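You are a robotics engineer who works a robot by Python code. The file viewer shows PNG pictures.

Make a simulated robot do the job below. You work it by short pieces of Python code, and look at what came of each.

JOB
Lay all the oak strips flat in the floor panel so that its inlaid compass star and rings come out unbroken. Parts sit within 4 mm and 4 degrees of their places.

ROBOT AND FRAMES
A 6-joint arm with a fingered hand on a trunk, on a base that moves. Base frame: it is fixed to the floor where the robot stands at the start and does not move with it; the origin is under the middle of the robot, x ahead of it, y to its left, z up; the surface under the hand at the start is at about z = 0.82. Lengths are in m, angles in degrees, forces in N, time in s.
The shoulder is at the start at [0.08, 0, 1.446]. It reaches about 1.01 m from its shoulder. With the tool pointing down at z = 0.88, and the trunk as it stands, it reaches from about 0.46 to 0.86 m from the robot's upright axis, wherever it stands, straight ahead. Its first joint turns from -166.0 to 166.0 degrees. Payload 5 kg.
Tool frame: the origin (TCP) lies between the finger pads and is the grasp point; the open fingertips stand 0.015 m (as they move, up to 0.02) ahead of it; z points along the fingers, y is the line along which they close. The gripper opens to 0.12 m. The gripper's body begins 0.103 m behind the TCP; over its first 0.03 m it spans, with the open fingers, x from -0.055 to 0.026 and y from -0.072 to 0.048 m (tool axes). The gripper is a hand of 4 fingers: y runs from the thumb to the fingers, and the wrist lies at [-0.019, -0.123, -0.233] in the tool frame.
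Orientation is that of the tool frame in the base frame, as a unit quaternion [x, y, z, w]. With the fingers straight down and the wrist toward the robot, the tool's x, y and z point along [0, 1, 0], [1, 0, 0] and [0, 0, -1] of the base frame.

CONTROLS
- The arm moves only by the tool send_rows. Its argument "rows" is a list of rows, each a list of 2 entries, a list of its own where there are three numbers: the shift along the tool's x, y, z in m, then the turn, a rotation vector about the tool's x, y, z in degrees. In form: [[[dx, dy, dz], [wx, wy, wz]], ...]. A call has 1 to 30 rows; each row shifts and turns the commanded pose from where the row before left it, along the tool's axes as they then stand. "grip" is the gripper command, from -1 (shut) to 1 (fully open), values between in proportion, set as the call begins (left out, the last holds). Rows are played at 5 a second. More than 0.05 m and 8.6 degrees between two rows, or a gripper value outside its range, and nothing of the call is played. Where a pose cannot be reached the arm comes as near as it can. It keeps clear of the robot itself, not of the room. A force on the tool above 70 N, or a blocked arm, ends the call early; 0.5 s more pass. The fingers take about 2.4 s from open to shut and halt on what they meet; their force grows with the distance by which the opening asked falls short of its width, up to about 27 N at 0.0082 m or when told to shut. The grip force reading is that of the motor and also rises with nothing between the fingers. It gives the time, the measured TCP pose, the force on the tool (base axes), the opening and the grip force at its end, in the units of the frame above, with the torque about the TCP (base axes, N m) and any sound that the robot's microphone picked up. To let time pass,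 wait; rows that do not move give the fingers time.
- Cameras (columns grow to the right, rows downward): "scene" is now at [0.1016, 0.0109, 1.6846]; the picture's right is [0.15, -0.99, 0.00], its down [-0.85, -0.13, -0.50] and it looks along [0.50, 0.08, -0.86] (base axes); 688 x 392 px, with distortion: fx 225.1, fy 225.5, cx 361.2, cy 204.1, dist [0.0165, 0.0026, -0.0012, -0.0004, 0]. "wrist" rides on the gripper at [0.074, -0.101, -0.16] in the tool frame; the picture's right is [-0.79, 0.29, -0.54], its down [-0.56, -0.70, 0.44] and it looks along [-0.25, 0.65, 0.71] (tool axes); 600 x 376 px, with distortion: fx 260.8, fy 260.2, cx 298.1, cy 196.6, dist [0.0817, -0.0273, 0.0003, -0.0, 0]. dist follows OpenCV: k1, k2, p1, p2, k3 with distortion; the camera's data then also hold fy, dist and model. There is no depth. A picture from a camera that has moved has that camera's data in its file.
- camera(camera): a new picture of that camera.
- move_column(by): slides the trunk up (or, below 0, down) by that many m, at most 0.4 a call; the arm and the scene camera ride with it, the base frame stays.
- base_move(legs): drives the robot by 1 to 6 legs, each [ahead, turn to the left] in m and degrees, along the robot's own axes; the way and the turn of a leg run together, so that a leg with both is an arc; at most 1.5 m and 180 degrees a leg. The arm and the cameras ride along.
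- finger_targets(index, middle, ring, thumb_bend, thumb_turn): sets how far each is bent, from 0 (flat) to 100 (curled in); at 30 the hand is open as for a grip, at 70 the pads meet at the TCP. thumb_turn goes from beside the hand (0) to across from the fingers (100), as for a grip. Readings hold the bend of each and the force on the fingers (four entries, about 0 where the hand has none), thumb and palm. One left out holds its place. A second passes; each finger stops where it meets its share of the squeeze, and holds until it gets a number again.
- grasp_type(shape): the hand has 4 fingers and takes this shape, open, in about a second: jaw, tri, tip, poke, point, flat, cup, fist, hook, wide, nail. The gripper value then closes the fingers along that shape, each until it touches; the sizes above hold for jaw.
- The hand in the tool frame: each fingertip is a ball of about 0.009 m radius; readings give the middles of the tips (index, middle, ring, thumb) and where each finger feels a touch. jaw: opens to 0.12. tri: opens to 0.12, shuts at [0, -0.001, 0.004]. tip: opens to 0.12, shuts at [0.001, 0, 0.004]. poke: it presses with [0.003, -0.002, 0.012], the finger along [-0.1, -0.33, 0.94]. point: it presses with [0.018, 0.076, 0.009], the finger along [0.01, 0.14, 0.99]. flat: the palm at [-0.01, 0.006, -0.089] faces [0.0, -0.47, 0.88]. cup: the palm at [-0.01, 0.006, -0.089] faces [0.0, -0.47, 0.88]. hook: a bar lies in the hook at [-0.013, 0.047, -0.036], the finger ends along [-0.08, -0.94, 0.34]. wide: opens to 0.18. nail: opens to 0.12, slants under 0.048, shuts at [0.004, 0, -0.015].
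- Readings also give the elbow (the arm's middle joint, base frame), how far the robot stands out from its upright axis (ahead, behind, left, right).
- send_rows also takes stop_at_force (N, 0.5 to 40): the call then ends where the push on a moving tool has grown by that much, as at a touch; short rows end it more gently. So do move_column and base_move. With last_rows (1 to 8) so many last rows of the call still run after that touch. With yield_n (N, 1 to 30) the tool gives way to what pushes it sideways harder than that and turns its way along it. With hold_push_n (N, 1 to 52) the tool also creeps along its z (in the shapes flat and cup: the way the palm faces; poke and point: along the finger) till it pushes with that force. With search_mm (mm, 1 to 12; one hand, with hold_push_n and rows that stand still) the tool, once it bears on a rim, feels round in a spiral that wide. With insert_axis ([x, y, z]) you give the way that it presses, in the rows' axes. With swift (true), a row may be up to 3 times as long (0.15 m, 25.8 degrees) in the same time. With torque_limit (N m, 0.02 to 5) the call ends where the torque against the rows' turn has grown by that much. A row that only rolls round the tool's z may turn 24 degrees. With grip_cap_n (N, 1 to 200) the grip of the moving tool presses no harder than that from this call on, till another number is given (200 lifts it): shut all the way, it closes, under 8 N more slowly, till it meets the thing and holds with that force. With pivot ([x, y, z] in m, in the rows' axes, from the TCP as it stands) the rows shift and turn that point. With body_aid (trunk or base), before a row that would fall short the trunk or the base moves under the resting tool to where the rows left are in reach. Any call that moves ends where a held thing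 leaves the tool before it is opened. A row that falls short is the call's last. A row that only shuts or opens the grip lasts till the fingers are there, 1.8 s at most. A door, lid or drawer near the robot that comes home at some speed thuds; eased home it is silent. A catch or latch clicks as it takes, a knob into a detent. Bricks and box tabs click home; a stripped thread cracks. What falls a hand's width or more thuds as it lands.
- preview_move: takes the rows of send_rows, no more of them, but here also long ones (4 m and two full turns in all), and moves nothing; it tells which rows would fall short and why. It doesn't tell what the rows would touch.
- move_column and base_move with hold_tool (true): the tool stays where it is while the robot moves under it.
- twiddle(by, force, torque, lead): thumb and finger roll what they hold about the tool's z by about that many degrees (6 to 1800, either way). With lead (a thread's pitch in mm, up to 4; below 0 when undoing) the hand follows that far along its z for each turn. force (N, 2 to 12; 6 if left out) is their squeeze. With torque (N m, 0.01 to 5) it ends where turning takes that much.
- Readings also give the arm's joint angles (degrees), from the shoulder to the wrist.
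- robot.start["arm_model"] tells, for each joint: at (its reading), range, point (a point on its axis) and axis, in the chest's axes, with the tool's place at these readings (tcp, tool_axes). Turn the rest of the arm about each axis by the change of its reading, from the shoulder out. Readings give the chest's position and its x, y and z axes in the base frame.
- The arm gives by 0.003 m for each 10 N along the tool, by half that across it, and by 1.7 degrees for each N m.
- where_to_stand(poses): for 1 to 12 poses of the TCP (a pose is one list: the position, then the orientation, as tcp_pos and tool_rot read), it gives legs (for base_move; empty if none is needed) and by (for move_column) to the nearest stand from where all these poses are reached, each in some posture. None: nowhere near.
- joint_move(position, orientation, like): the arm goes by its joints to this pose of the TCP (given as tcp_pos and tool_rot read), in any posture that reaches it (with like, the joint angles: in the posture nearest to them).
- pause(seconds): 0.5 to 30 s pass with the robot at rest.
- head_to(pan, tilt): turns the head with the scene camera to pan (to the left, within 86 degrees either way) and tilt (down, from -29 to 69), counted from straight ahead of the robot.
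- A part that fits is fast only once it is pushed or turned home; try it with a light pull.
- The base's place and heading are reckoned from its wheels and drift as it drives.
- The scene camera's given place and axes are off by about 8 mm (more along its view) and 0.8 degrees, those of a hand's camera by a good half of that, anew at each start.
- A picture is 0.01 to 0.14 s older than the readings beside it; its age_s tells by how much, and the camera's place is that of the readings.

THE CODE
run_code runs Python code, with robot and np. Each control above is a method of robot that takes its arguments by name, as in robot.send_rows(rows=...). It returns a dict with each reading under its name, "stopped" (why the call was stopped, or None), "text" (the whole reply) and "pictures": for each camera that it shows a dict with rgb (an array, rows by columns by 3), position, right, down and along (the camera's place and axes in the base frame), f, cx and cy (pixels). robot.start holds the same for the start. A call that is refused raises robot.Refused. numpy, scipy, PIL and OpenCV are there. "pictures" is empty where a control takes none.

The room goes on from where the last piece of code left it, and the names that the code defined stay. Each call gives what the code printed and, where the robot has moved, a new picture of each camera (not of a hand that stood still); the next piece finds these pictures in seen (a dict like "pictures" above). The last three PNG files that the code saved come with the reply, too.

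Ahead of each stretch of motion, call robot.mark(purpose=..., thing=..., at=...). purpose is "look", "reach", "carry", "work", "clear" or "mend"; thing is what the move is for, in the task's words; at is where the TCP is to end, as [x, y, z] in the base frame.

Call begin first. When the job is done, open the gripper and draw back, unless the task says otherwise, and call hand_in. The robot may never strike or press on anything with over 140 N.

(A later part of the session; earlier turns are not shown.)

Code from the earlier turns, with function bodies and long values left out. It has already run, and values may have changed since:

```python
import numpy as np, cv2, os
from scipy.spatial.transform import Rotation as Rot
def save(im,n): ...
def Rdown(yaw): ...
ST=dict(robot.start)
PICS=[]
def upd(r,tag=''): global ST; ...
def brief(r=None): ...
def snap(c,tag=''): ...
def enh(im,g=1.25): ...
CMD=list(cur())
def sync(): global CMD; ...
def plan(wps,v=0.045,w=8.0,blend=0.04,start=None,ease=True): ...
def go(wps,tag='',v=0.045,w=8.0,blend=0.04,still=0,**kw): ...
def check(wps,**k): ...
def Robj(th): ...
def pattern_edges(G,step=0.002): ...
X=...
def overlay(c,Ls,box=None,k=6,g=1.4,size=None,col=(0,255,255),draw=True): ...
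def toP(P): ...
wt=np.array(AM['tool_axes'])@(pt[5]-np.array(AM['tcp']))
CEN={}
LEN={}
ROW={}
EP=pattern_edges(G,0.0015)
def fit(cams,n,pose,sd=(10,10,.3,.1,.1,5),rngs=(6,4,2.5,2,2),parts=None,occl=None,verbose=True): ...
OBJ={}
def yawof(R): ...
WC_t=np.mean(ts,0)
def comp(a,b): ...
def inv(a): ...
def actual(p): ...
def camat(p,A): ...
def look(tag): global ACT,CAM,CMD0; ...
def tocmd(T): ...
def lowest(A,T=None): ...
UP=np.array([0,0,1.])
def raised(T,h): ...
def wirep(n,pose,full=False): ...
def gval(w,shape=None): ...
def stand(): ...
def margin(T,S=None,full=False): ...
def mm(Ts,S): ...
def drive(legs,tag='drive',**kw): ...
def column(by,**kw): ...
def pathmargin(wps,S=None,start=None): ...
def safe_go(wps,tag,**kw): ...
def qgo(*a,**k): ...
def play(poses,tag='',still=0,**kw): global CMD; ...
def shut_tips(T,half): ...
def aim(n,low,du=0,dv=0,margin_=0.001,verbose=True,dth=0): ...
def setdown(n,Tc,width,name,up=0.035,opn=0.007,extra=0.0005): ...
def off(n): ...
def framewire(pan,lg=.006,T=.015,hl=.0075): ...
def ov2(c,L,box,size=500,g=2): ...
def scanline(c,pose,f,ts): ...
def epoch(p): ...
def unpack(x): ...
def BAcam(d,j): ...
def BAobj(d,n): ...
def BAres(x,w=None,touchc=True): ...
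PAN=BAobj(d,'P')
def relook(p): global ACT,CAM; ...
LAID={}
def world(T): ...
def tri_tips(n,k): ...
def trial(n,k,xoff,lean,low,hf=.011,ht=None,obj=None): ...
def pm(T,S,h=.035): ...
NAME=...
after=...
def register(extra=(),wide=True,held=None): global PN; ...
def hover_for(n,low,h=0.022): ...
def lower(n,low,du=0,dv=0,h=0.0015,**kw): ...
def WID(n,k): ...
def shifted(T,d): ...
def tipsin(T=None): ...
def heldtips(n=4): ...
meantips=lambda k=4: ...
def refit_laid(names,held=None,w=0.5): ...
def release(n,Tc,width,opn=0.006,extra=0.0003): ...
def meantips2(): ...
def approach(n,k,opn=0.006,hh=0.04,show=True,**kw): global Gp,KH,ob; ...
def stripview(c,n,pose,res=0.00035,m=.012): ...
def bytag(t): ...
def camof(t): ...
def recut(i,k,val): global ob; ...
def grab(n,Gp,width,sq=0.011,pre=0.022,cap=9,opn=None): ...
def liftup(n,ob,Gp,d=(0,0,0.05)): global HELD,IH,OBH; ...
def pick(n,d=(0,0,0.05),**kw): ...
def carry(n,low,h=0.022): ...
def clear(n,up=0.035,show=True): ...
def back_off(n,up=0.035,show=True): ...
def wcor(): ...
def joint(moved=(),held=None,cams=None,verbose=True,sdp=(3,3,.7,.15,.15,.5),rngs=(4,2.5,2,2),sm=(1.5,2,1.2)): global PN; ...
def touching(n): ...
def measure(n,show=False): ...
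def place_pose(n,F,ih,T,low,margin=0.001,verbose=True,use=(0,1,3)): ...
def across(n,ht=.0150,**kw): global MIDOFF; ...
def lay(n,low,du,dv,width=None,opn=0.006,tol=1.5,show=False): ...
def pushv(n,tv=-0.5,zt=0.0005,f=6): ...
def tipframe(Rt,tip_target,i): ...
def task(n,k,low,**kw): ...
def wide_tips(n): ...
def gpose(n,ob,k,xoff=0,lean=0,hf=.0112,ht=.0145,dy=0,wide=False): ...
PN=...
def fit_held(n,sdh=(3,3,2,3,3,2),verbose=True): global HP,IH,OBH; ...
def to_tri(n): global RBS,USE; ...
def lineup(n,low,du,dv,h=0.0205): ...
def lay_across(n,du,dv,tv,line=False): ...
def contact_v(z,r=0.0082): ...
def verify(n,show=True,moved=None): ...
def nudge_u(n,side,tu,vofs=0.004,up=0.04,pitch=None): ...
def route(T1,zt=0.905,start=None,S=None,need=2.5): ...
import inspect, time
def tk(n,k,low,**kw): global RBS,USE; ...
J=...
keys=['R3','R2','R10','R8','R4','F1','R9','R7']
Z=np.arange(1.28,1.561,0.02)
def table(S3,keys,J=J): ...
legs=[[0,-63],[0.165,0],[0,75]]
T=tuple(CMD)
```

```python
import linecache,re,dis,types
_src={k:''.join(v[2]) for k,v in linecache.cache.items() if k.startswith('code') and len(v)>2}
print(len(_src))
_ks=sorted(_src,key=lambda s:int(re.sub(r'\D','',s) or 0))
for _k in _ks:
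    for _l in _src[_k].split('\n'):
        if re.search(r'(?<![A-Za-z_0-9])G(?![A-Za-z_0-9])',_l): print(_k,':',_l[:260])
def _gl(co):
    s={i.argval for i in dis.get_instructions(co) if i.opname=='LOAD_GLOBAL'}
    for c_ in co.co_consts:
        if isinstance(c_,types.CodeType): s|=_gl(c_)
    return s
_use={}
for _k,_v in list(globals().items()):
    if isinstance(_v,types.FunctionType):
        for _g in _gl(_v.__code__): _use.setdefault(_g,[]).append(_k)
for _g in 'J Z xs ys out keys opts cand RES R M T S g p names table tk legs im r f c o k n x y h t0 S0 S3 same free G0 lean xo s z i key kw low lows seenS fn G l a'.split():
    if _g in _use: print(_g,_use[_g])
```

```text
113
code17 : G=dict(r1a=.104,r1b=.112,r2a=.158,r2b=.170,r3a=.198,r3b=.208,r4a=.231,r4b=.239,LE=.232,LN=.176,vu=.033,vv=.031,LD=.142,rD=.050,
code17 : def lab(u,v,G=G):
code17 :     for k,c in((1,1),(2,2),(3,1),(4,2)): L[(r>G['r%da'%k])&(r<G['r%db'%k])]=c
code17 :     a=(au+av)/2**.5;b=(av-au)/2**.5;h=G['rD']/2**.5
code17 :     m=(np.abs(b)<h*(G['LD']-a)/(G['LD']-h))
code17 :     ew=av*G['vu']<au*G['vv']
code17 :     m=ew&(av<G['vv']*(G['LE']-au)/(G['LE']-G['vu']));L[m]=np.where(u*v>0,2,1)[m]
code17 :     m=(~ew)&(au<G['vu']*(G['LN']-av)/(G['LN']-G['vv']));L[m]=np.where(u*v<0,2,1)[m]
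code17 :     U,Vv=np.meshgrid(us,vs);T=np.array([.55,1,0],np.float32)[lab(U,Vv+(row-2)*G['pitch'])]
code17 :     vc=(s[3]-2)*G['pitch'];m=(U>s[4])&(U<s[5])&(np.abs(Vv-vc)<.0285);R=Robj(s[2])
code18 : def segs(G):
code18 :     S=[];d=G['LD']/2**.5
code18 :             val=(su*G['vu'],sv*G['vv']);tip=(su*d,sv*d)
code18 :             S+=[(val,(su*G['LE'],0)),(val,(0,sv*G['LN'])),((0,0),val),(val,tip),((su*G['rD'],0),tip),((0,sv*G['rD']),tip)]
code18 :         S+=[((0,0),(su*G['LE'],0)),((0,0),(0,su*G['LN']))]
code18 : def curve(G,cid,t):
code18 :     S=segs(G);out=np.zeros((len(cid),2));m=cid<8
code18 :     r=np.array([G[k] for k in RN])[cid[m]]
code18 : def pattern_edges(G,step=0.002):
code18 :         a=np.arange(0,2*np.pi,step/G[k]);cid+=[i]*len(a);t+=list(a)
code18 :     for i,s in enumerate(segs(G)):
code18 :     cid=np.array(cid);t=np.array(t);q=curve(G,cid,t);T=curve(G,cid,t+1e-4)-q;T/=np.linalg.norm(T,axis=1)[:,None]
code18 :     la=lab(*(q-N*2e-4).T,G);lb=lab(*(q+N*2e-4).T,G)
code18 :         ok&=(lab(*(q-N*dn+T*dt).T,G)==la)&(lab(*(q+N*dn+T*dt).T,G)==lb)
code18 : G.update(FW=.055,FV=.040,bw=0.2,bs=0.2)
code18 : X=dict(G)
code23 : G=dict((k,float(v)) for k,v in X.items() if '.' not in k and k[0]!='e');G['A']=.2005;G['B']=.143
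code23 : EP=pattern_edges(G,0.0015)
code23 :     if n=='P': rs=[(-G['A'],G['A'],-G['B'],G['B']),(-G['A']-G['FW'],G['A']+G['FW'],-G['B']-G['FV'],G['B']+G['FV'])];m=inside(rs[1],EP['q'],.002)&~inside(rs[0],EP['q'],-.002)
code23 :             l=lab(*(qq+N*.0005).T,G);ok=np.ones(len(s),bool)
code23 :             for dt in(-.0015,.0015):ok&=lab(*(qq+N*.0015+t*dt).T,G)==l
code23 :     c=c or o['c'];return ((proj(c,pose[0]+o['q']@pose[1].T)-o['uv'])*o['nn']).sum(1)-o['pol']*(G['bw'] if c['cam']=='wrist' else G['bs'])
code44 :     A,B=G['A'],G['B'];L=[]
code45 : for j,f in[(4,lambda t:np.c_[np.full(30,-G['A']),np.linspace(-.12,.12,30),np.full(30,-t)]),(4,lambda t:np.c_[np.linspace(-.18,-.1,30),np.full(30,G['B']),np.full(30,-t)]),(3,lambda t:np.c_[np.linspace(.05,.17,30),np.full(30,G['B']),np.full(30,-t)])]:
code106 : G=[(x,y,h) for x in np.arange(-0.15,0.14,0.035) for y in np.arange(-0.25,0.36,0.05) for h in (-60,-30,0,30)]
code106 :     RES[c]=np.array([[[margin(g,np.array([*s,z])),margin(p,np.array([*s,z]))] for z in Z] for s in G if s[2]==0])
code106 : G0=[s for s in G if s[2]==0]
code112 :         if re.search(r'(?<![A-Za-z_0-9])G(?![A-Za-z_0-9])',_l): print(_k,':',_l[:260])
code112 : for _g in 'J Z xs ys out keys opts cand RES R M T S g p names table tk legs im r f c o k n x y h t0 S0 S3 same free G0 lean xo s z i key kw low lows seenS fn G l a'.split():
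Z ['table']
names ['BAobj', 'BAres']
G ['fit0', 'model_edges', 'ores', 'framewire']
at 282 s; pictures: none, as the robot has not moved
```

```python
print(type(X), list(X)[:30] if isinstance(X,dict) else np.shape(X))
for _k in _ks:
    for _l in _src[_k].split('\n'):
        if re.search(r'(^|[;, ])X\s*(=|,.*=)[^=]|X\.update|X\[.*\]\s*[+-]?=',_l): print(_k,':',_l[:200])
```

```text
<class 'dict'> ['r1a', 'r1b', 'r2a', 'r2b', 'r3a', 'r3b', 'r4a', 'r4b', 'LE', 'LN', 'vu', 'vv', 'LD', 'rD', 'W', 'pitch', 'A', 'B', 'zs', 'zm', 'zf', 'px', 'py', 'pth', 'FW', 'FV', 'bw', 'bs', 'R6.x', 'R6.y']
code2 :     X,Y=np.meshgrid(xs,ys,indexing='ij')
code18 :         X=(uv[:,None,:]+s[None,:,None]*n[:,None,:]+o*tt[:,None,:]).astype(np.float32)
code18 : X=dict(G)
code18 :     for k,v in zip(('x','y','th','u0','u1'),(s[0],s[1],s[2],s[4],s[5])): X[n+'.'+k]=float(v)
code18 :     for i in range(6): X['%s%d'%(c,i)]=0.
code18 :     for i in range(6): X['e%d_%d'%(j,i)]=0.
code18 :     return ((proj(c,to3(X,o['n'],q))-o['uv'])*o['nn']).sum(1)-o['pol']*X['bw' if c['cam']=='wrist' else 'bs']
code18 :     X=dict(X)
code18 :         for k,v in zip(free,d): X[k]+=v
code18 :     OB=observe(X,rng,ol);X,SD,r=solve(X,OB,fr,prior,2,sig=rng/4)
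code19 :     OB=observe(X,2.5 if it<2 else 2,1);X,SD,r=solve(X,OB,list(X),prior,2,sig=.4)
code20 : X.update({'L3.u0':.1125,'R2.u0':.0885,'R6.u1':-.072,'R7.u0':.088})
code20 :     OB=observe(X,2,1);X,SD,r=solve(X,OB,list(X),prior,2,sig=.4)
code20 : def wire(n,X,ledge=True):
at 282 s; pictures: none, as the robot has not moved
```

```python
G=dict((k,float(v)) for k,v in X.items() if '.' not in k and k[0]!='e');G['A']=.2005;G['B']=.143
print({k:round(G[k],4) for k in('A','B','FW','FV','bw','bs','LE','r1a')})
_e=pattern_edges(G,0.0015);print('same edges',np.allclose(_e['q'],EP['q']))
ob,info=fit([CAM],'R3',world(OBJ['R3']));Gp=gpose('R3',ob,90,xoff=.003)
print('tips vs strip',np.round((lowest(Gp)-ob[0])@ob[1]*1e3,1)[[0,1,3]].tolist())
save(overlay(CAM,wirep('R3',ob),size=400,g=2),'a.png')
legs_=[[0,-63],[0.165,0],[0,73]]
print(after(legs_))
for i_ in range(3):
    for f_ in (.25,.5,.75,1):
        S_=after(legs_[:i_]+[[legs_[i_][0]*f_,legs_[i_][1]*f_]]);print(np.round(S_,3),margin(tuple(CMD),S_,True))
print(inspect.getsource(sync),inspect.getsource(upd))
```

```text
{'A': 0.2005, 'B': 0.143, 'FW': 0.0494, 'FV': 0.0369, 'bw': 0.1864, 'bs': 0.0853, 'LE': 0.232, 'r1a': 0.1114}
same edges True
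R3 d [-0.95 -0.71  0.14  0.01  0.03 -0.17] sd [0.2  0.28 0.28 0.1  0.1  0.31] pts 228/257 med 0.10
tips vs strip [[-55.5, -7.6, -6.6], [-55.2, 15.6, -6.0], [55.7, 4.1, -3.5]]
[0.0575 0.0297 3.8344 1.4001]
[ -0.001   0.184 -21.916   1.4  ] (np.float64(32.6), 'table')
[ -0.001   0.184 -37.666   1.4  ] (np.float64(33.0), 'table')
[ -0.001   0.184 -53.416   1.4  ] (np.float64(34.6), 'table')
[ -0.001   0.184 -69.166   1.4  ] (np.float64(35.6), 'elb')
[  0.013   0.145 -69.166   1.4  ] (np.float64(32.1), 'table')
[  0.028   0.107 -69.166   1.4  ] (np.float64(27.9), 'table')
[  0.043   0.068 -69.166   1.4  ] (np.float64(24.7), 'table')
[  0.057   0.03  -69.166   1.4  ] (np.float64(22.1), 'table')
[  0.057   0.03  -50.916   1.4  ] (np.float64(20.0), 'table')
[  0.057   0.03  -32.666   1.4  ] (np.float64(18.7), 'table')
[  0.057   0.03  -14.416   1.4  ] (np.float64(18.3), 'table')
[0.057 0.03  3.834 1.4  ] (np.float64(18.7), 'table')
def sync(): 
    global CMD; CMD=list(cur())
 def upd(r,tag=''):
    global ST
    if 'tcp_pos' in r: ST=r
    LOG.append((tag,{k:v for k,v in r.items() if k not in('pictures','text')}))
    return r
at 282 s; pictures: a.png
```

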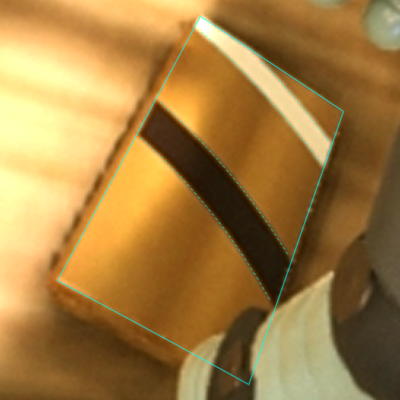

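```python
def unworld(T):
    W=comp((np.array([PN[0][0],PN[0][1],PAN[0][2]]),Robj(yawof(PN[1]))),inv(PAN));return comp(inv(W),T)
OBJ['R3']=unworld(ob)
s_before=snap('scene','beforeD');PNb=(PN[0].copy(),PN[1].copy())
robot.mark(purpose='reach',thing=NAME['R3'],at=list(Gp[0]))
r=drive(legs_,hold_tool=True);brief();print(r['text'][-300:])
look('standD')
```

```text
base [0.065, 0.0309, 3.1] stand [0.0645 0.0325 3.1299 1.3996] None
t 305.0 tcp [0.7611, -0.131, 0.8806] yaw -11.4 z [-0.021  0.006 -1.   ] F [0.3, 0.0, 0.2] w 0.0922 gf 0.1 base [0.065, 0.0309, 3.1] stop None
 1.0389]
trunk travel left (down, up): [-0.679, 0.161]
robot x, y, heading: [0.065, 0.0309, 3.1]
stands out: [0.773, 0.296, 0.338, 0.338]
chest position: [0.0645, 0.0325, 1.3996]
chest axes: [[0.9985, 0.0546, 0.0], [-0.0546, 0.9985, 0.0], [0.0, 0.0, 1.0]]
head pan, tilt: [-0.1, 55.1]
stops so far: 2
at 305 s; pictures: scene, wrist
```

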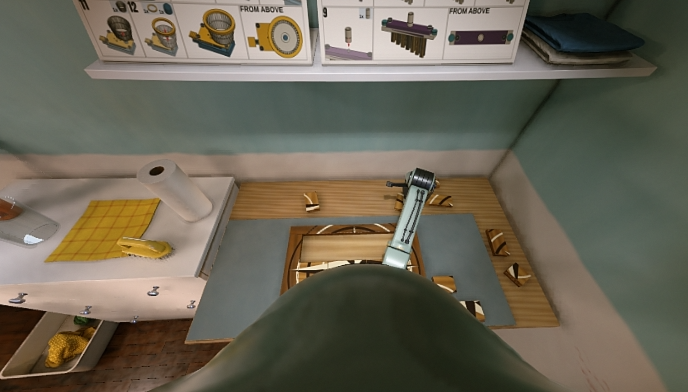

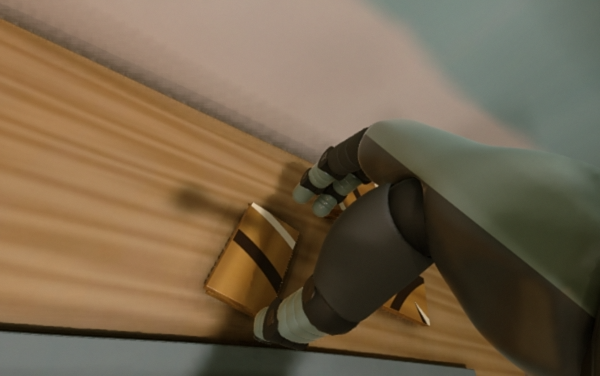

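```python
w0=world(OBJ['R3'])
ob,info=fit([CAM],'R3',w0,sd=(15,15,.3,.1,.1,2),rngs=(12,9,6,4,2.5,2,2))
D_=comp((np.r_[ob[0][:2],w0[0][2]],Robj(yawof(ob[1]))),inv(w0));PN=comp(D_,PN);print('panel now',PN[0],yawof(PN[1]))
f4,i4=fit([CAM],'R4',world(OBJ['R4']),sd=(5,5,.3,.1,.1,1))
Gp=gpose('R3',ob,90,xoff=.003)
sc=snap('scene','standD')
a=overlay(CAM,np.vstack([wirep('R3',ob),wirep('R4',world(OBJ['R4']))]),size=500,g=2)
b=cv2.resize(enh(sc['rgb'][155:235,370:450],1.6),(500,500),interpolation=cv2.INTER_CUBIC)
save(np.hstack([a,b]),'a.png')
print(np.linalg.norm(CAM['position']-sc['position']))
```

```text
R3 d [-4.78 -4.7  -0.2  -0.01 -0.04  0.22] sd [0.19 0.23 0.28 0.1  0.1  0.28] pts 241/269 med 0.14
panel now [0.4387 0.0683 0.8583] 5.963455820526358
R4 d [-1.45  0.3  -0.01 -0.    0.    0.01] sd [0.5  0.43 0.3  0.1  0.1  0.43] pts 134/157 med 0.09
0.7890372261952776
at 305 s; pictures: a.png
```

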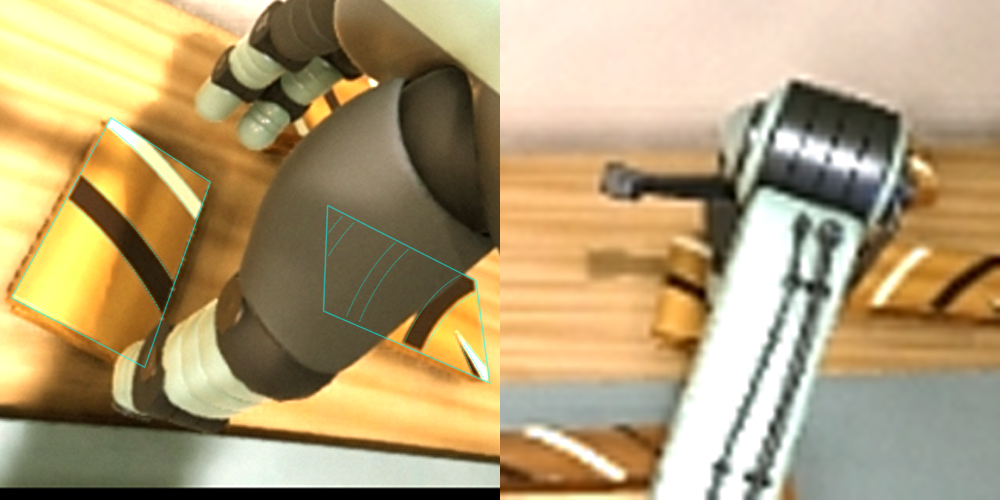

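```python
KH=90
if pick('R3',d=(-0.01,0.01,0.07),sq=0.011):
    hv,Tp=hover_for('R3','u+',0.026);print(margin(hv,None,True),margin(Tp,None,True),pathmargin(route(raised(hv,.008),zt=max(0.905,hv[0][2]+.008))+[hv]))
```

```text
> close mean force: [-0.03, 0.18, -0.05]
  closed w 0.0802 [4.0, 4.2, 0.0, 0.0, 8.2, 0.0] [[0.0104, 0.0433, 0.0048], [-0.0108, 0.0426, 0.0041], None, [-0.0002, -0.0429, 0.0028]]
  lifted w 0.0794 [4.2, 4.7, 0.0, 0.1, 8.9, 0.0] [[0.011, 0.0429, 0.0052], [-0.0112, 0.0427, 0.0053], None, [-0.0002, -0.044, 0.0024]]
R3 in hand d [ 0.24 -0.18 -0.66] [-0.24 -0.34 -0.3 ] sd [0.29 0.33 0.46 0.78 0.48 0.52] n 132 last 0.05
  moved in the grip [ 0.2 -0.2 -0.7] [-0.2 -0.3 -0.3] tips [[-49.5, -8.4, -5.2], [-50.4, 13.9, -5.5], [49.5, 2.9, -2.2]]
tilt 10.2, edge 0.2 mm up tips [[-49.5, -8.4, -5.2], [-50.4, 13.9, -5.5], [49.5, 2.9, -2.2]]
(np.float64(7.6), 'pitch') (np.float64(9.6), 'table') ((np.float64(7.5), 'pitch'), 13, 15)
at 310 s; pictures: scene, wrist
```

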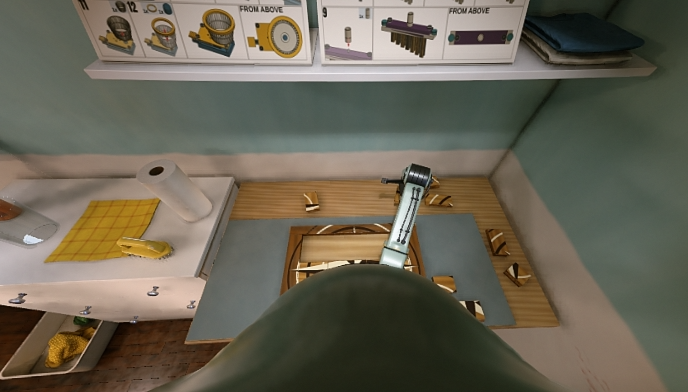

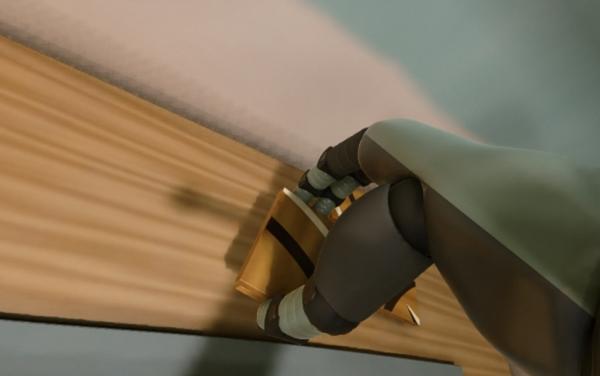

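```python
def carry0(n,low,h=0.022):
    hv,Tp=hover_for(n,low,h);robot.mark(purpose='carry',thing=NAME[n],at=list(Tp[0]))
    safe_go(route(raised(hv,.008),zt=max(0.905,hv[0][2]+.008))+[hv],'carry');brief();print('  w',ST['gripper_width'],ST['finger forces']);look('over'+n)
carry0('R3','u+',0.026)
register(wide=True,held='R3');measure('R3',show=True)
```

```text
tilt 10.2, edge 0.2 mm up tips [[-49.5, -8.4, -5.2], [-50.4, 13.9, -5.5], [49.5, 2.9, -2.2]]
t 313.2 tcp [0.4833, 0.2283, 0.8914] yaw 96.5 z [-0.013  0.163 -0.987] F [0.4, 0.3, -0.3] w 0.0795 gf 8.8 base [0.065, 0.0309, 3.1] stop None
  w 0.0795 [4.3, 5.0, 0.0, 0.1, 9.4, 0.0]
panel d [-1.89  3.09 -0.24  0.03  0.15 -0.14] sd [0.06 0.07 0.15 0.03 0.04 0.03] pts 1695/2038 med 0.18
panel d [-0.02  0.   -0.17  0.01  0.06 -0.  ] sd [0.07 0.08 0.17 0.03 0.05 0.04] pts 1739/2038 med 0.16
panel now at [0.4416 0.0705 0.8576] 5.82
  (shifted in the grip) R3 in hand d [-0.02 -0.44  0.1 ] [-0.01 -0.15 -0.25] sd [0.28 0.29 0.44 0.65 0.44 0.42] n 133 last 0.05
joint: panel d [-0.03  0.08 -0.25  0.    0.15  0.03] med 0.15
strip vs slot [ 5.38 -2.16 33.01] [-0.07  9.99  0.07]
at 313 s; pictures: scene, wrist, a.png
```

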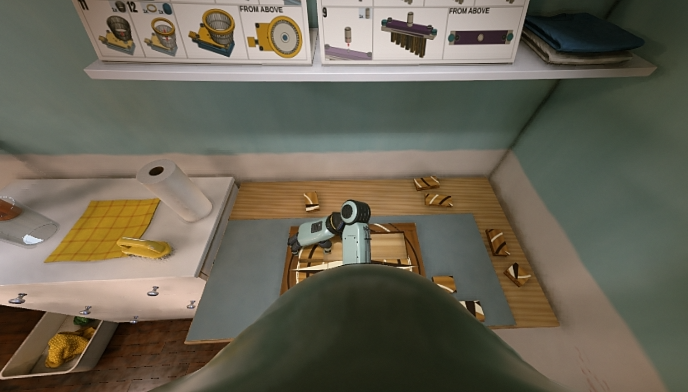

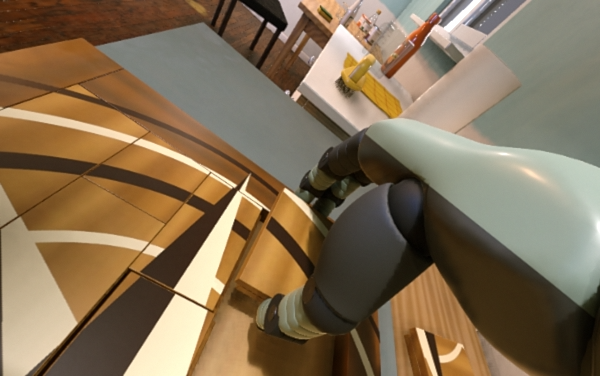

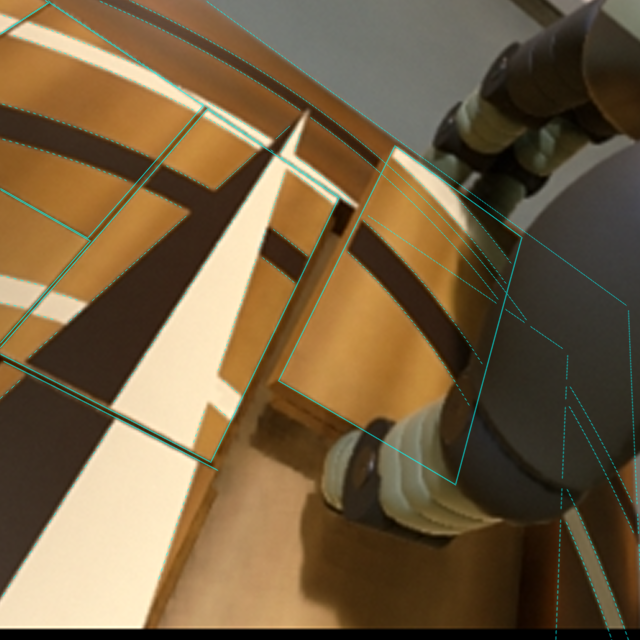

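```python
print(off('L8'))
lineup('R3','u+',-0.3,-1.1)
if lay('R3','u+',-0.3,-1.1,show=True): pass
```

```text
(np.float64(-0.21060505258060913), np.float64(-1.3224042649213434), np.float64(-0.18755756335595955))
tilt 10.1, edge 0.2 mm up tips [[-49.4, -7.9, -5.1], [-50.2, 14.4, -5.2], [49.5, 3.6, -2.5]]
  to go (u,v,w) [ -1.86   1.06 -25.6 ] [ 0.06  0.11 -0.07]
R3 in hand d [-0.02  0.05 -0.06] [ 0.05  0.01 -0.04] sd [0.28 0.22 0.42 0.5  0.34 0.33] n 268 last 0.05
joint: panel d [ 0.38  0.27 -0.21  0.05  0.15  0.06] med 0.18
strip vs slot [ 3.7  -0.82 28.51] [-0.13 10.08 -0.1 ]
tilt 10.1, edge 0.2 mm up tips [[-49.1, -7.7, -5.0], [-49.8, 14.5, -5.1], [49.5, 3.6, -2.4]]
  to go (u,v,w) [ -0.18  -0.28 -21.1 ] [0.14 0.02 0.09]
t 315.5 tcp [0.4843, 0.2302, 0.8666] yaw 96.2 z [-0.011  0.165 -0.986] F [0.2, 0.1, -1.1] w 0.0788 gf 8.7 base [0.065, 0.0309, 3.1] stop None
  (shifted in the grip) R3 in hand d [-0.05  0.48 -0.19] [0.01 0.11 0.69] sd [0.28 0.29 0.45 0.66 0.44 0.42] n 132 last 0.05
joint: panel d [-0.8  -0.81 -0.73  0.12  0.11 -0.1 ] med 0.17
strip vs slot [ 3.77 -0.33  8.49] [-0.   10.24  0.53]
tilt 10.0, edge 0.2 mm up tips [[-49.3, -7.3, -4.9], [-49.4, 14.8, -4.7], [49.5, 3.0, -2.1]]
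  to go (u,v,w) [-0.29 -0.77 -1.14] [-0.05 -0.24 -0.53]
  > open mean force: [-0.05, -0.43, 1.49]
  w 0.0915 [0.0, 0.9, 0.0, 0.1, 0.1, 0.1] [None, [-0.0144, 0.0584, 0.0156], None, None]
   R3 1.9 -0.4 -0.7
   flatness: w 0.5(1.6) roll -0.0(0.5) pitch -0.4(0.7) med 0.06 n 190/204
at 318 s; pictures: scene, wrist, a.png
```

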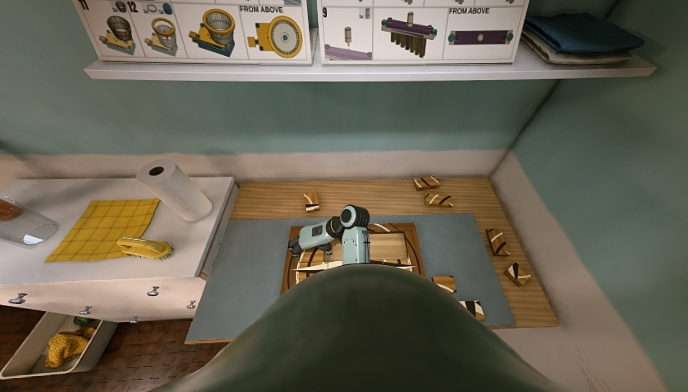

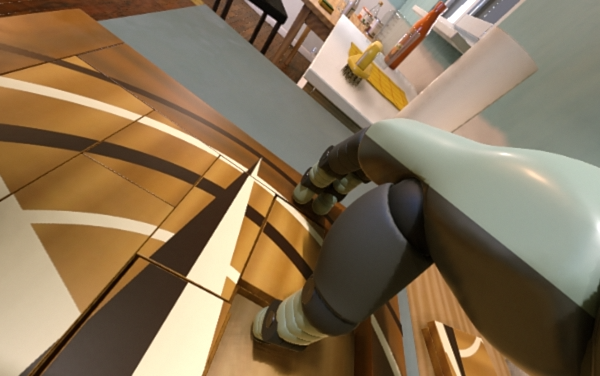

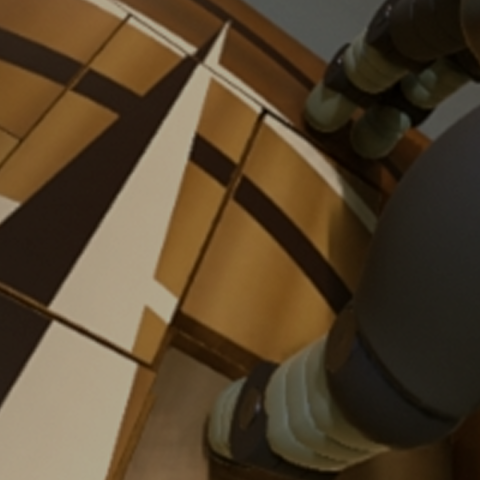

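```python
def push_end(n,side,tu,tip=3,rs=0.0083,dz=0.0015,f=4):
    """after an end-grip release: push the strip's low end (side=+1: its right end) with the tip(s) standing there"""
    P=(lowest(ACT)-PN[0])@PN[1];tp=P[tip] if tip==3 else P[:2].mean(0);uu=PN[1][:,0]
    goal=CEN[n][0]+side*(LEN[n]/2+rs)+tu*1e-3;d=goal-tp[0];c0=(CMD[0].copy(),CMD[1])
    print('tip at',np.round(tp*1e3,1),'push %.1f'%(d*1e3));robot.mark(purpose='work',thing=NAME[n],at=list(c0[0]+uu*d))
    k=max(2,int(np.ceil(abs(d)/0.003)))
    play([shifted(c0,uu*d*s+UP*dz*min(1,s*2)) for s in np.arange(1,k+1)/k],'push',stop_at_force=f);print('  ',ST['finger forces'],ST['wrist_force'],ST.get('touch'))
    look('pushed'+n);verify(n,show=False,moved=[m for m in LAID if ROW[m]==ROW[n]])
    P=(lowest(ACT)-PN[0])@PN[1];tp=P[tip] if tip==3 else P[:2].mean(0);print('  tip from the end %.1f'%(abs(tp[0]-CEN[n][0]-off(n)[0]*1e-3)*1e3-LEN[n]*500))
def off_end(n,side,up=0.035,show=True):
    uu=PN[1][:,0]*side;robot.mark(purpose='clear',thing=NAME[n],at=list(CMD[0]+UP*up))
    go([shifted(CMD,uu*0.003+UP*0.004),shifted(CMD,uu*0.003+UP*up)],'up',v=0.025,blend=0.003);look('laid'+n);verify(n,show=show)
push_end('R3',+1,-0.7)
```

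```text
tip at [-98.2  59.   -3.8] push -8.2
   [0.0, 0.0, 0.0, 0.1, 1.2, 0.1] [1.0, -1.8, 0.2] [None, None, None, [0.0003, -0.0491, 0.005]]
   R3 -0.5 -0.2 -0.4
   flatness: w 0.5(1.7) roll 0.0(0.6) pitch -0.4(0.7) med 0.07 n 182/199
  tip from the end 9.5
at 319 s; pictures: scene, wrist
```

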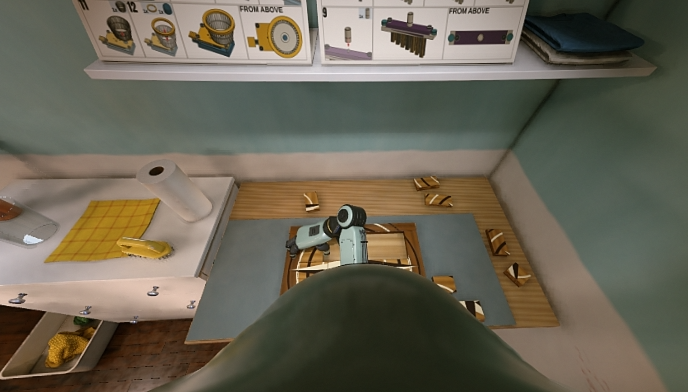

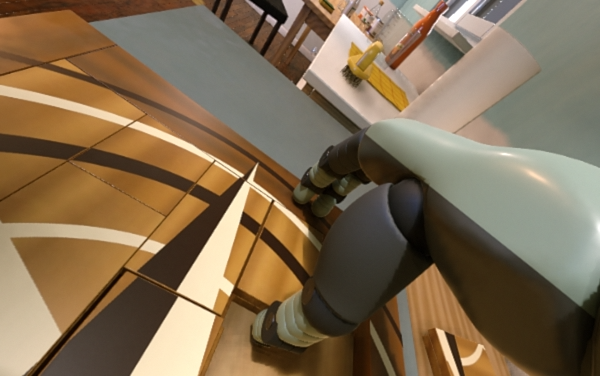

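```python
off_end('R3',+1,up=0.04,show=False)
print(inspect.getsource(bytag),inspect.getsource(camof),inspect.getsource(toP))
p_=[p for p in PICS if p['tag']=='standD' and p['cam']=='wrist'][-1];c_=camat(p_,actual(p_))
Ls_=[]
for v_ in(0.45,0.46,0.47):
    us_=np.linspace(-.05,.33,12);P_=PN[0]+np.c_[us_,np.full(12,v_),np.full(12,-0.039)]@PN[1].T;Ls_+=[np.stack([P_[:-1],P_[1:]],1)]
Ls_=np.vstack(Ls_)
save(np.hstack(ov2(c_,Ls_,(200,120,130),size=650,g=1.6)),'a.png')
for lean_,xo_ in((14,.003),(12,.008),(14,.008),(10,.010)):
    g_,p2_=tk('R2',90,'u-',xoff=xo_,lean=lean_,hf=.0105,ht=.0145)
    S_=stand();S2_=S_.copy();S2_[3]=1.558
    print(lean_,xo_,'cam v %.3f'%((g_[0]+g_[1]@WC_t-PN[0])@PN[1])[1],margin(g_,S_,True),margin(raised(g_,.04),S_,True),'place',margin(p2_,S2_,True),margin(raised(p2_,.03),S2_,True))
```

```text
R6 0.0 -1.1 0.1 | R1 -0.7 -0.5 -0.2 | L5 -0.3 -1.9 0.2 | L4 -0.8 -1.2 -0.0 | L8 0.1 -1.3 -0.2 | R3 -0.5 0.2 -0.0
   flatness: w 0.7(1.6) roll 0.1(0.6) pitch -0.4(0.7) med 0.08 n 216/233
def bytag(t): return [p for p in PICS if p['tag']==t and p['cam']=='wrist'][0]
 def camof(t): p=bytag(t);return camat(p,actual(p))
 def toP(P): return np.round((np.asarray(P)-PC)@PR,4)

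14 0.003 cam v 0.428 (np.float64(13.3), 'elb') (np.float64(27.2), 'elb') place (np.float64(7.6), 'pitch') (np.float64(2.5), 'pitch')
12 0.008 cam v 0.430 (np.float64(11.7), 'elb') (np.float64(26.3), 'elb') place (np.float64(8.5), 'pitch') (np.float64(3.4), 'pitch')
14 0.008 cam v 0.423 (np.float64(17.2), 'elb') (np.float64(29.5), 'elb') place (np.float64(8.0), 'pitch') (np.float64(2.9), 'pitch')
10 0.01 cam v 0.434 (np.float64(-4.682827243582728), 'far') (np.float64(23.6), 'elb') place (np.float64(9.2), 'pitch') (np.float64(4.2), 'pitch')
at 320 s; pictures: scene, wrist, a.png
```

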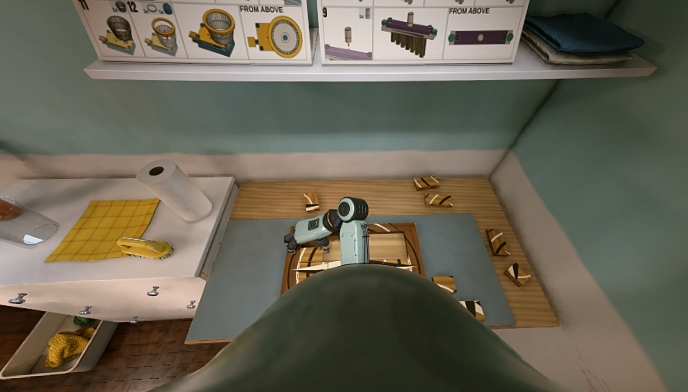

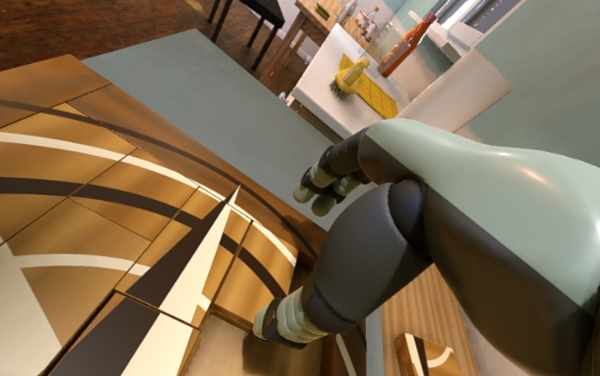

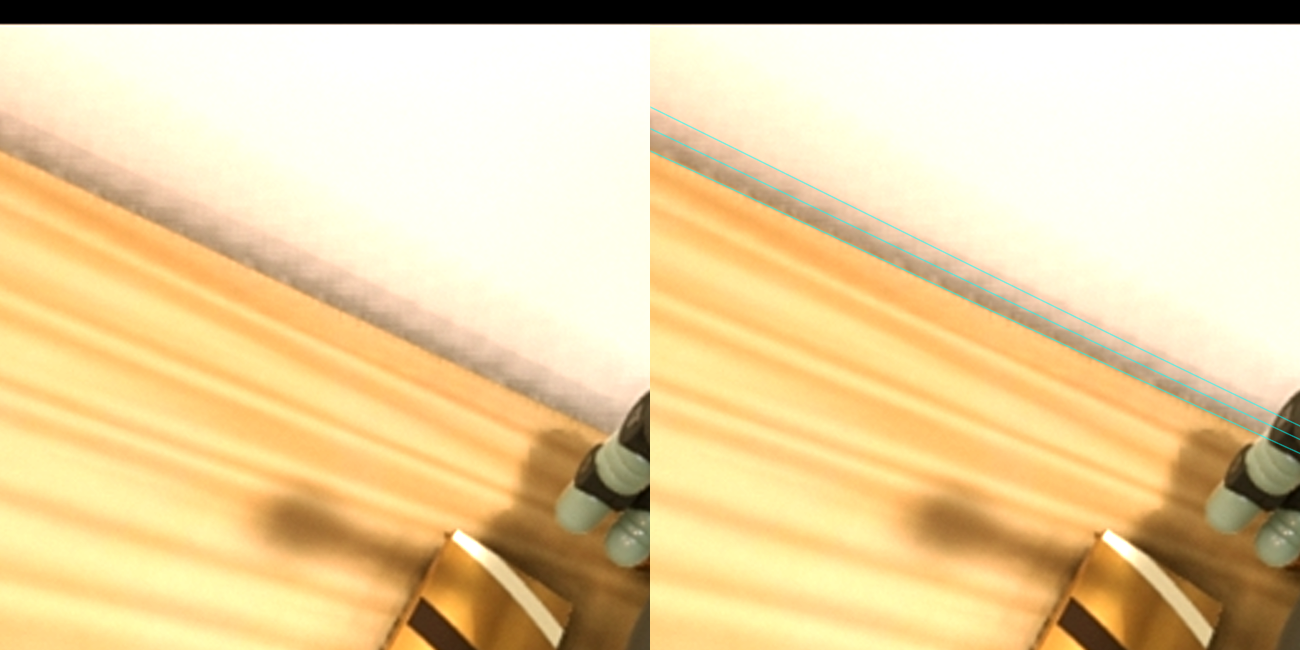

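```python
BOX=np.array([[x_,y_,z_] for x_ in(-.06,.029) for y_ in(-.08,.088) for z_ in(-.155,-.03)]+[[x_,y_,.014] for x_ in(-.022,.022) for y_ in(-.08,.08)])
def extent(wps):
    ps=plan(wps);B=np.array([(T[0]+BOX@T[1].T-PN[0])@PN[1] for T in ps]);C=np.array([(T[0]+T[1]@WC_t-PN[0])@PN[1] for T in ps]);W=np.array([(T[0]+T[1]@wt-PN[0])@PN[1] for T in ps])
    print('hand max u %.3f v %.3f min w %.3f | camera max u %.3f v %.3f | wrist max u %.3f v %.3f | rows %d'%(B[...,0].max(),B[...,1].max(),B[...,2].min(),C[:,0].max(),C[:,1].max(),W[:,0].max(),W[:,1].max(),len(ps)))
kw2=dict(xoff=.008,lean=14,hf=.0105,ht=.0145)
g_=gpose('R2',world(OBJ['R2']),90,**kw2)
hv_=shifted(g_,UP*0.042-PN[1][:,1]*0.012)
w_=route(hv_);extent(w_);print(pathmargin(w_));print(check(w_))
print([round(yawof(T[1])) for T in w_])
print(np.round([(T[0]-PN[0])@PN[1] for T in w_],3))
```

```text
hand max u 0.459 v 0.431 min w 0.003 | camera max u 0.253 v 0.411 | wrist max u 0.248 v 0.301 | rows 23
((np.float64(8.1), 'pitch'), 0, 23)
every row is in reach
[74, 53, 31, 10, -11, -33, -54, -75]
[[-0.094  0.1    0.047]
 [-0.03   0.142  0.048]
 [ 0.035  0.184  0.048]
 [ 0.099  0.226  0.048]
 [ 0.164  0.268  0.048]
 [ 0.228  0.31   0.047]
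 [ 0.293  0.352  0.039]
 [ 0.357  0.394  0.022]]
at 320 s; pictures: scene, wrist
```

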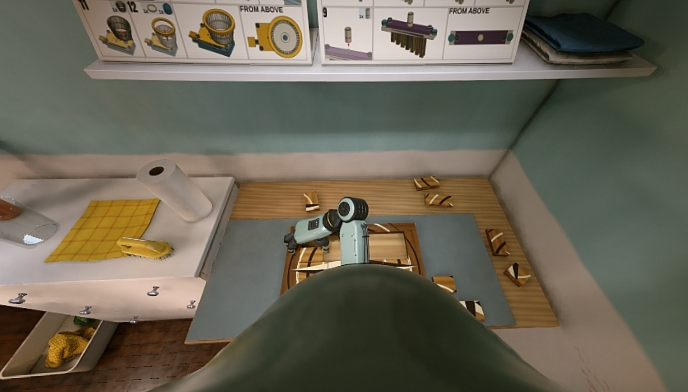

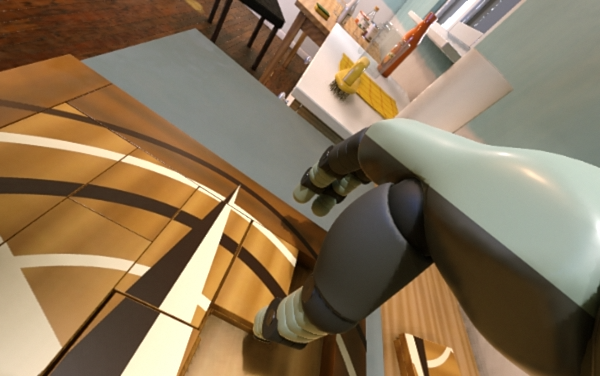

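```python
KH=90;robot.mark(purpose='reach',thing=NAME['R2'],at=list(g_[0]))
safe_go(w_,'hover',grip=gval(LEN['R2']+0.006),stop_at_force=None) if False else safe_go(w_,'hover',grip=gval(LEN['R2']+0.006))
brief();look('hoverR2')
ob,info=fit([CAM],'R2',world(OBJ['R2']),rngs=(9,6,4,2.5,2,2));Gp=gpose('R2',ob,90,**kw2)
print('margin',margin(Gp,None,True),'tips vs strip',np.round((lowest(Gp)-ob[0])@ob[1]*1e3,1)[[0,1,3]].tolist())
print('R2 in panel coords',np.round((ob[0]-PN[0])@PN[1],4),yawof(ob[1])-yawof(PN[1]));extent([Gp])
Ls_=[]
for v_ in(0.45,0.46,0.47):
    us_=np.linspace(.1,.5,12);P_=PN[0]+np.c_[us_,np.full(12,v_),np.full(12,-0.039)]@PN[1].T;Ls_+=[np.stack([P_[:-1],P_[1:]],1)]
save(np.hstack(ov2(CAM,np.vstack(Ls_+[wirep('R2',ob)]),(245,255,115),size=600,g=1.8)),'a.png')
```

```text
t 324.8 tcp [0.8691, -0.2442, 0.8801] yaw -75.3 z [ 0.24   0.063 -0.969] F [-0.3, 0.6, 0.5] w 0.1127 gf 0.1 base [0.065, 0.0309, 3.1] stop None
R2 d [-0.8  -1.61 -0.03 -0.    0.   -0.3 ] sd [0.14 0.18 0.25 0.1  0.1  0.19] pts 312/343 med 0.15
margin (np.float64(15.1), 'elb') tips vs strip [[-66.1, -3.1, -1.8], [-67.1, 17.8, -7.9], [67.7, 8.5, -2.6]]
R2 in panel coords [ 0.3561  0.4166 -0.0206] -171.45182390346963
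hand max u 0.459 v 0.444 min w -0.039 | camera max u 0.254 v 0.426 | wrist max u 0.248 v 0.315 | rows 1
at 325 s; pictures: scene, wrist, a.png
```

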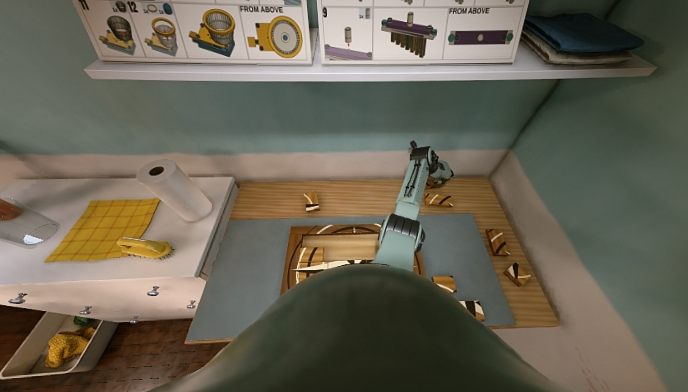

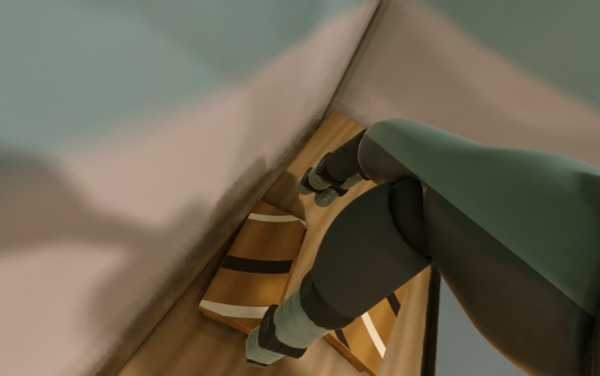

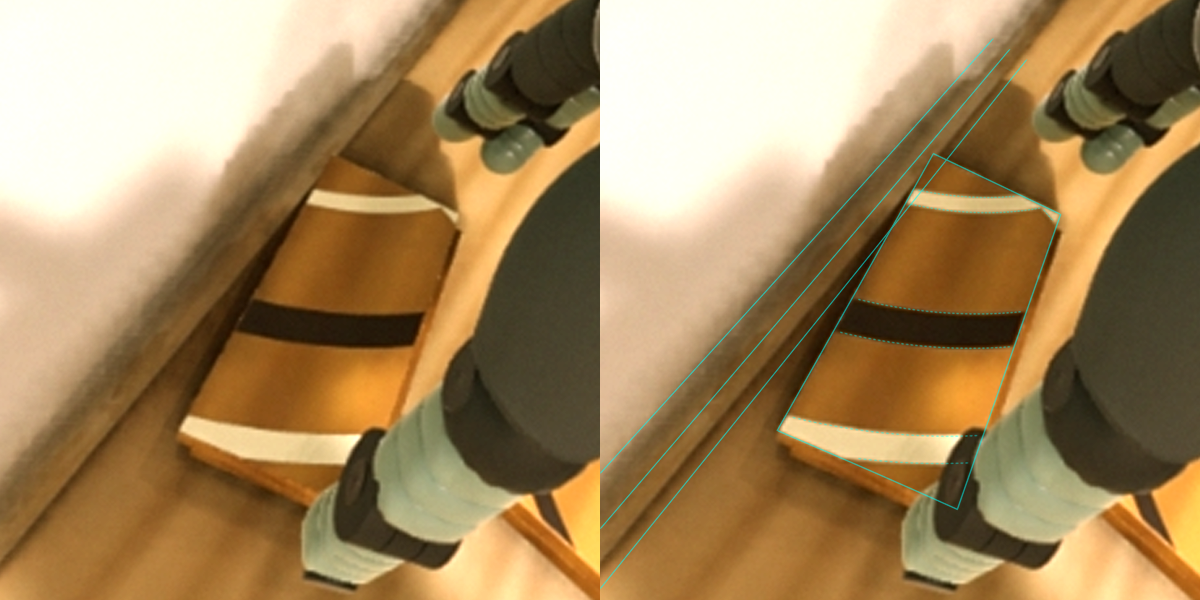

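```python
Gp=raised(Gp,0.0006)
robot.mark(purpose='reach',thing=NAME['R2'],at=list(Gp[0]))
Gc_=tocmd(Gp)
r=go([raised(Gc_,0.024)],'down0',v=0.02,grip=1.0,stop_at_force=5);brief();look('preR2')
ob,info=fit([CAM],'R2',ob,rngs=(3,2,2));Gp=raised(gpose('R2',ob,90,**kw2),0.0006)
print('tips vs strip',np.round((lowest(Gp)-ob[0])@ob[1]*1e3,1)[[0,1,3]].tolist(),'now',np.round((lowest(ACT)-ob[0])@ob[1]*1e3,1)[[0,1,3]].tolist())
if not r['stopped']:
    ok_=pick('R2',d=tuple(UP*0.06-PN[1][:,1]*0.03),sq=0.011,pre=0.018)
```

```text
t 326.4 tcp [0.8821, -0.2431, 0.8601] yaw -75.6 z [ 0.227  0.061 -0.972] F [-0.4, -0.2, -0.5] w 0.1146 gf 0.1 base [0.065, 0.0309, 3.1] stop None
R2 d [ 0.94  0.14 -0.2   0.01 -0.02 -0.07] sd [0.15 0.2  0.26 0.1  0.1  0.2 ] pts 245/271 med 0.17
tips vs strip [[-66.6, -3.6, -0.6], [-69.4, 18.3, -6.3], [70.5, 9.0, -0.2]] now [[-67.2, -4.1, 21.8], [-70.0, 17.8, 16.3], [69.9, 8.5, 22.6]]
  > close mean force: [0.39, 0.15, 0.03]
  closed w 0.109 [3.5, 4.7, 0.0, 0.0, 8.5, 0.1] [[0.011, 0.0572, 0.0018], [-0.012, 0.0564, 0.0048], None, [-0.0001, -0.054, 0.0012]]
  lifted w 0.1092 [3.7, 4.4, 0.0, 0.0, 8.6, 0.0] [[0.0104, 0.0574, 0.0029], [-0.0113, 0.0569, 0.005], None, [0.0002, -0.0557, 0.0005]]
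R2 in hand d [-0.22  0.66  0.78] [ 1.62 -1.28  0.53] sd [0.27 0.23 0.56 1.1  0.48 0.45] n 182 last 0.16
  moved in the grip [-0.2  0.7  0.8] [ 1.6 -1.3  0.5] tips [[-64.2, -3.3, -0.6], [-63.5, 18.2, -6.1], [63.2, 6.7, -4.8]]
at 330 s; pictures: scene, wrist
```

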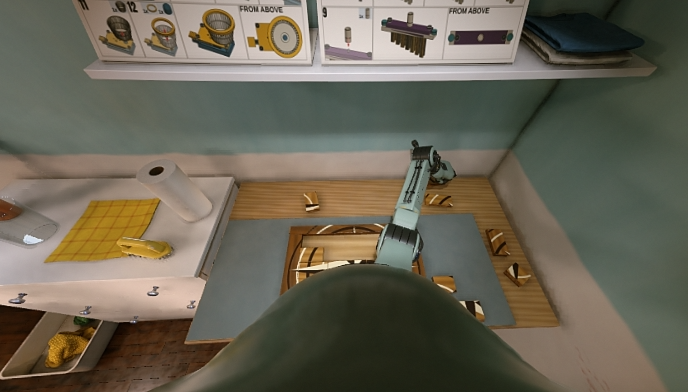

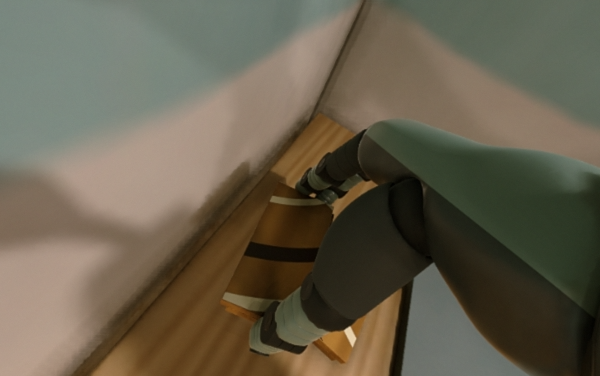

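```python
hv,Tp=hover_for('R2','u-',0.024)
S1_=stand();S2_=S1_.copy();S2_[3]=1.558
print(margin(hv,S2_,True),margin(raised(hv,.004),S2_,True),margin(Tp,S2_,True))
import io,contextlib
def lin(T0,T1,ts,zt=0.905,bump=0,S=None):
    S=stand() if S is None else S;sh=np.array([S[0],S[1]])+0.08*np.array([np.cos(np.radians(S[2])),np.sin(np.radians(S[2]))])
    y0,y1=yawof(T0[1]),yawof(T1[1]);a0,a1=[np.degrees(np.arctan2(*(T[0][:2]-sh)[::-1])) for T in(T0,T1)]
    y0=a0+(y0-a0+180)%360-180;y1=a1+(y1-a1+180)%360-180
    E0,E1=[Rot.from_matrix(Rdown(y).T@T[1]).as_rotvec() for y,T in((y0,T0),(y1,T1))];wps=[]
    for t in ts:
        xy=T0[0][:2]*(1-t)+T1[0][:2]*t;u=(xy-sh)/np.linalg.norm(xy-sh);xy=xy+u*bump*np.sin(np.pi*t)
        z=T0[0][2]*(1-t)+T1[0][2]*t;z=z+max(0,zt-z)*min(1,np.sin(np.pi*t)*1.6)
        wps.append((np.r_[xy,z],Rdown(y0+(y1-y0)*t)@Rot.from_rotvec(E0*(1-t)+E1*t).as_matrix()))
    return wps
ts_=np.linspace(0,1,11)[1:]
w_=lin(tuple(CMD),raised(hv,.004),ts_)
for t_,T_ in zip(ts_,w_): print('%.1f'%t_,np.round(T_[0],3),round(yawof(T_[1])),margin(T_,S1_,True),margin(T_,S2_,True))
extent(w_)
```

```text
tilt 9.0, edge 0.2 mm up tips [[-64.2, -3.3, -0.6], [-63.5, 18.2, -6.1], [63.2, 6.7, -4.8]]
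(np.float64(3.6), 'pitch') (np.float64(3.0), 'pitch') (np.float64(7.9), 'pitch')
0.1 [ 0.817 -0.227  0.901] -59 (np.float64(25.2), 'table') (np.float64(28.1), 'elb')
0.2 [ 0.784 -0.209  0.905] -41 (np.float64(21.5), 'table') (np.float64(41.6), 'elb')
0.3 [ 0.751 -0.191  0.905] -24 (np.float64(19.9), 'table') (np.float64(47.0), 'elb')
0.4 [ 0.718 -0.172  0.905] -7 (np.float64(19.5), 'table') (np.float64(45.6), 'body')
0.5 [ 0.685 -0.154  0.905] 10 (np.float64(19.7), 'table') (np.float64(44.3), 'pitch')
0.6 [ 0.652 -0.136  0.905] 27 (np.float64(12.6), 'pitch') (np.float64(34.2), 'pitch')
0.7 [ 0.619 -0.117  0.905] 44 (np.float64(3.3), 'pitch') (np.float64(24.8), 'pitch')
0.8 [ 0.586 -0.099  0.904] 61 (np.float64(-5.7), 'pitch') (np.float64(16.1), 'pitch')
0.9 [ 0.553 -0.081  0.9  ] 78 (np.float64(-13.7), 'pitch') (np.float64(9.0), 'pitch')
1.0 [ 0.519 -0.063  0.895] 95 (np.float64(-20.7), 'pitch') (np.float64(3.0), 'pitch')
hand max u 0.459 v 0.410 min w 0.007 | camera max u 0.247 v 0.380 | wrist max u 0.338 v 0.269 | rows 23
at 330 s; pictures: none, as the robot has not moved
```

```python
robot.mark(purpose='carry',thing=NAME['R2'],at=list(Tp[0]))
safe_go(w_[:4],'carry');print(ST['gripper_width'],ST['finger forces'],ST['trunk travel left (down, up)'])
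r=column(round(ST['trunk travel left (down, up)'][1]-0.001,3),hold_tool=True);brief()
if not r['stopped']:
    safe_go(w_[4:-1]+[raised(hv,.003),hv],'carry');brief();print('  w',ST['gripper_width'],ST['finger forces']);look('overR2')
    register(wide=True,held='R2');measure('R2',show=True)
```

```text
0.1093 [5.1, 3.4, 0.0, 0.0, 8.7, 0.0] [-0.679, 0.161]
stand [0.0659 0.0334 3.1013 1.5585] None
t 335.5 tcp [0.7192, -0.1715, 0.9035] yaw -7.5 z [-0.02   0.259 -0.966] F [-0.4, 0.4, -0.5] w 0.1089 gf 8.7 base [0.065, 0.0309, 3.1] stop None
t 338.8 tcp [0.5193, -0.0638, 0.8914] yaw 95.5 z [-0.255 -0.16  -0.954] F [0.6, -1.2, -0.7] w 0.1089 gf 9.1 base [0.065, 0.0309, 3.1] stop None
  w 0.1089 [4.7, 3.8, 0.1, 0.1, 8.8, 0.0]
panel d [ 1.56  0.77 -0.17  0.   -0.07 -0.15] sd [0.02 0.04 0.05 0.02 0.02 0.02] pts 4883/6771 med 0.22
panel d [-0.   -0.01  0.02  0.   -0.01 -0.  ] sd [0.02 0.04 0.05 0.03 0.02 0.02] pts 5144/6771 med 0.21
panel now at [0.4411 0.0695 0.8579] 5.67
  (shifted in the grip) R2 in hand d [ 0.21 -0.67 -3.52] [4.07 0.06 0.1 ] sd [0.26 0.22 0.53 0.77 0.41 0.34] n 209 last 0.15
joint: panel d [ 0.02 -0.   -0.14  0.   -0.08  0.01] med 0.20
strip vs slot [-2.05 -0.8  30.56] [ 4.03 -9.02  0.81]
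at 339 s; pictures: scene, wrist, a.png
```

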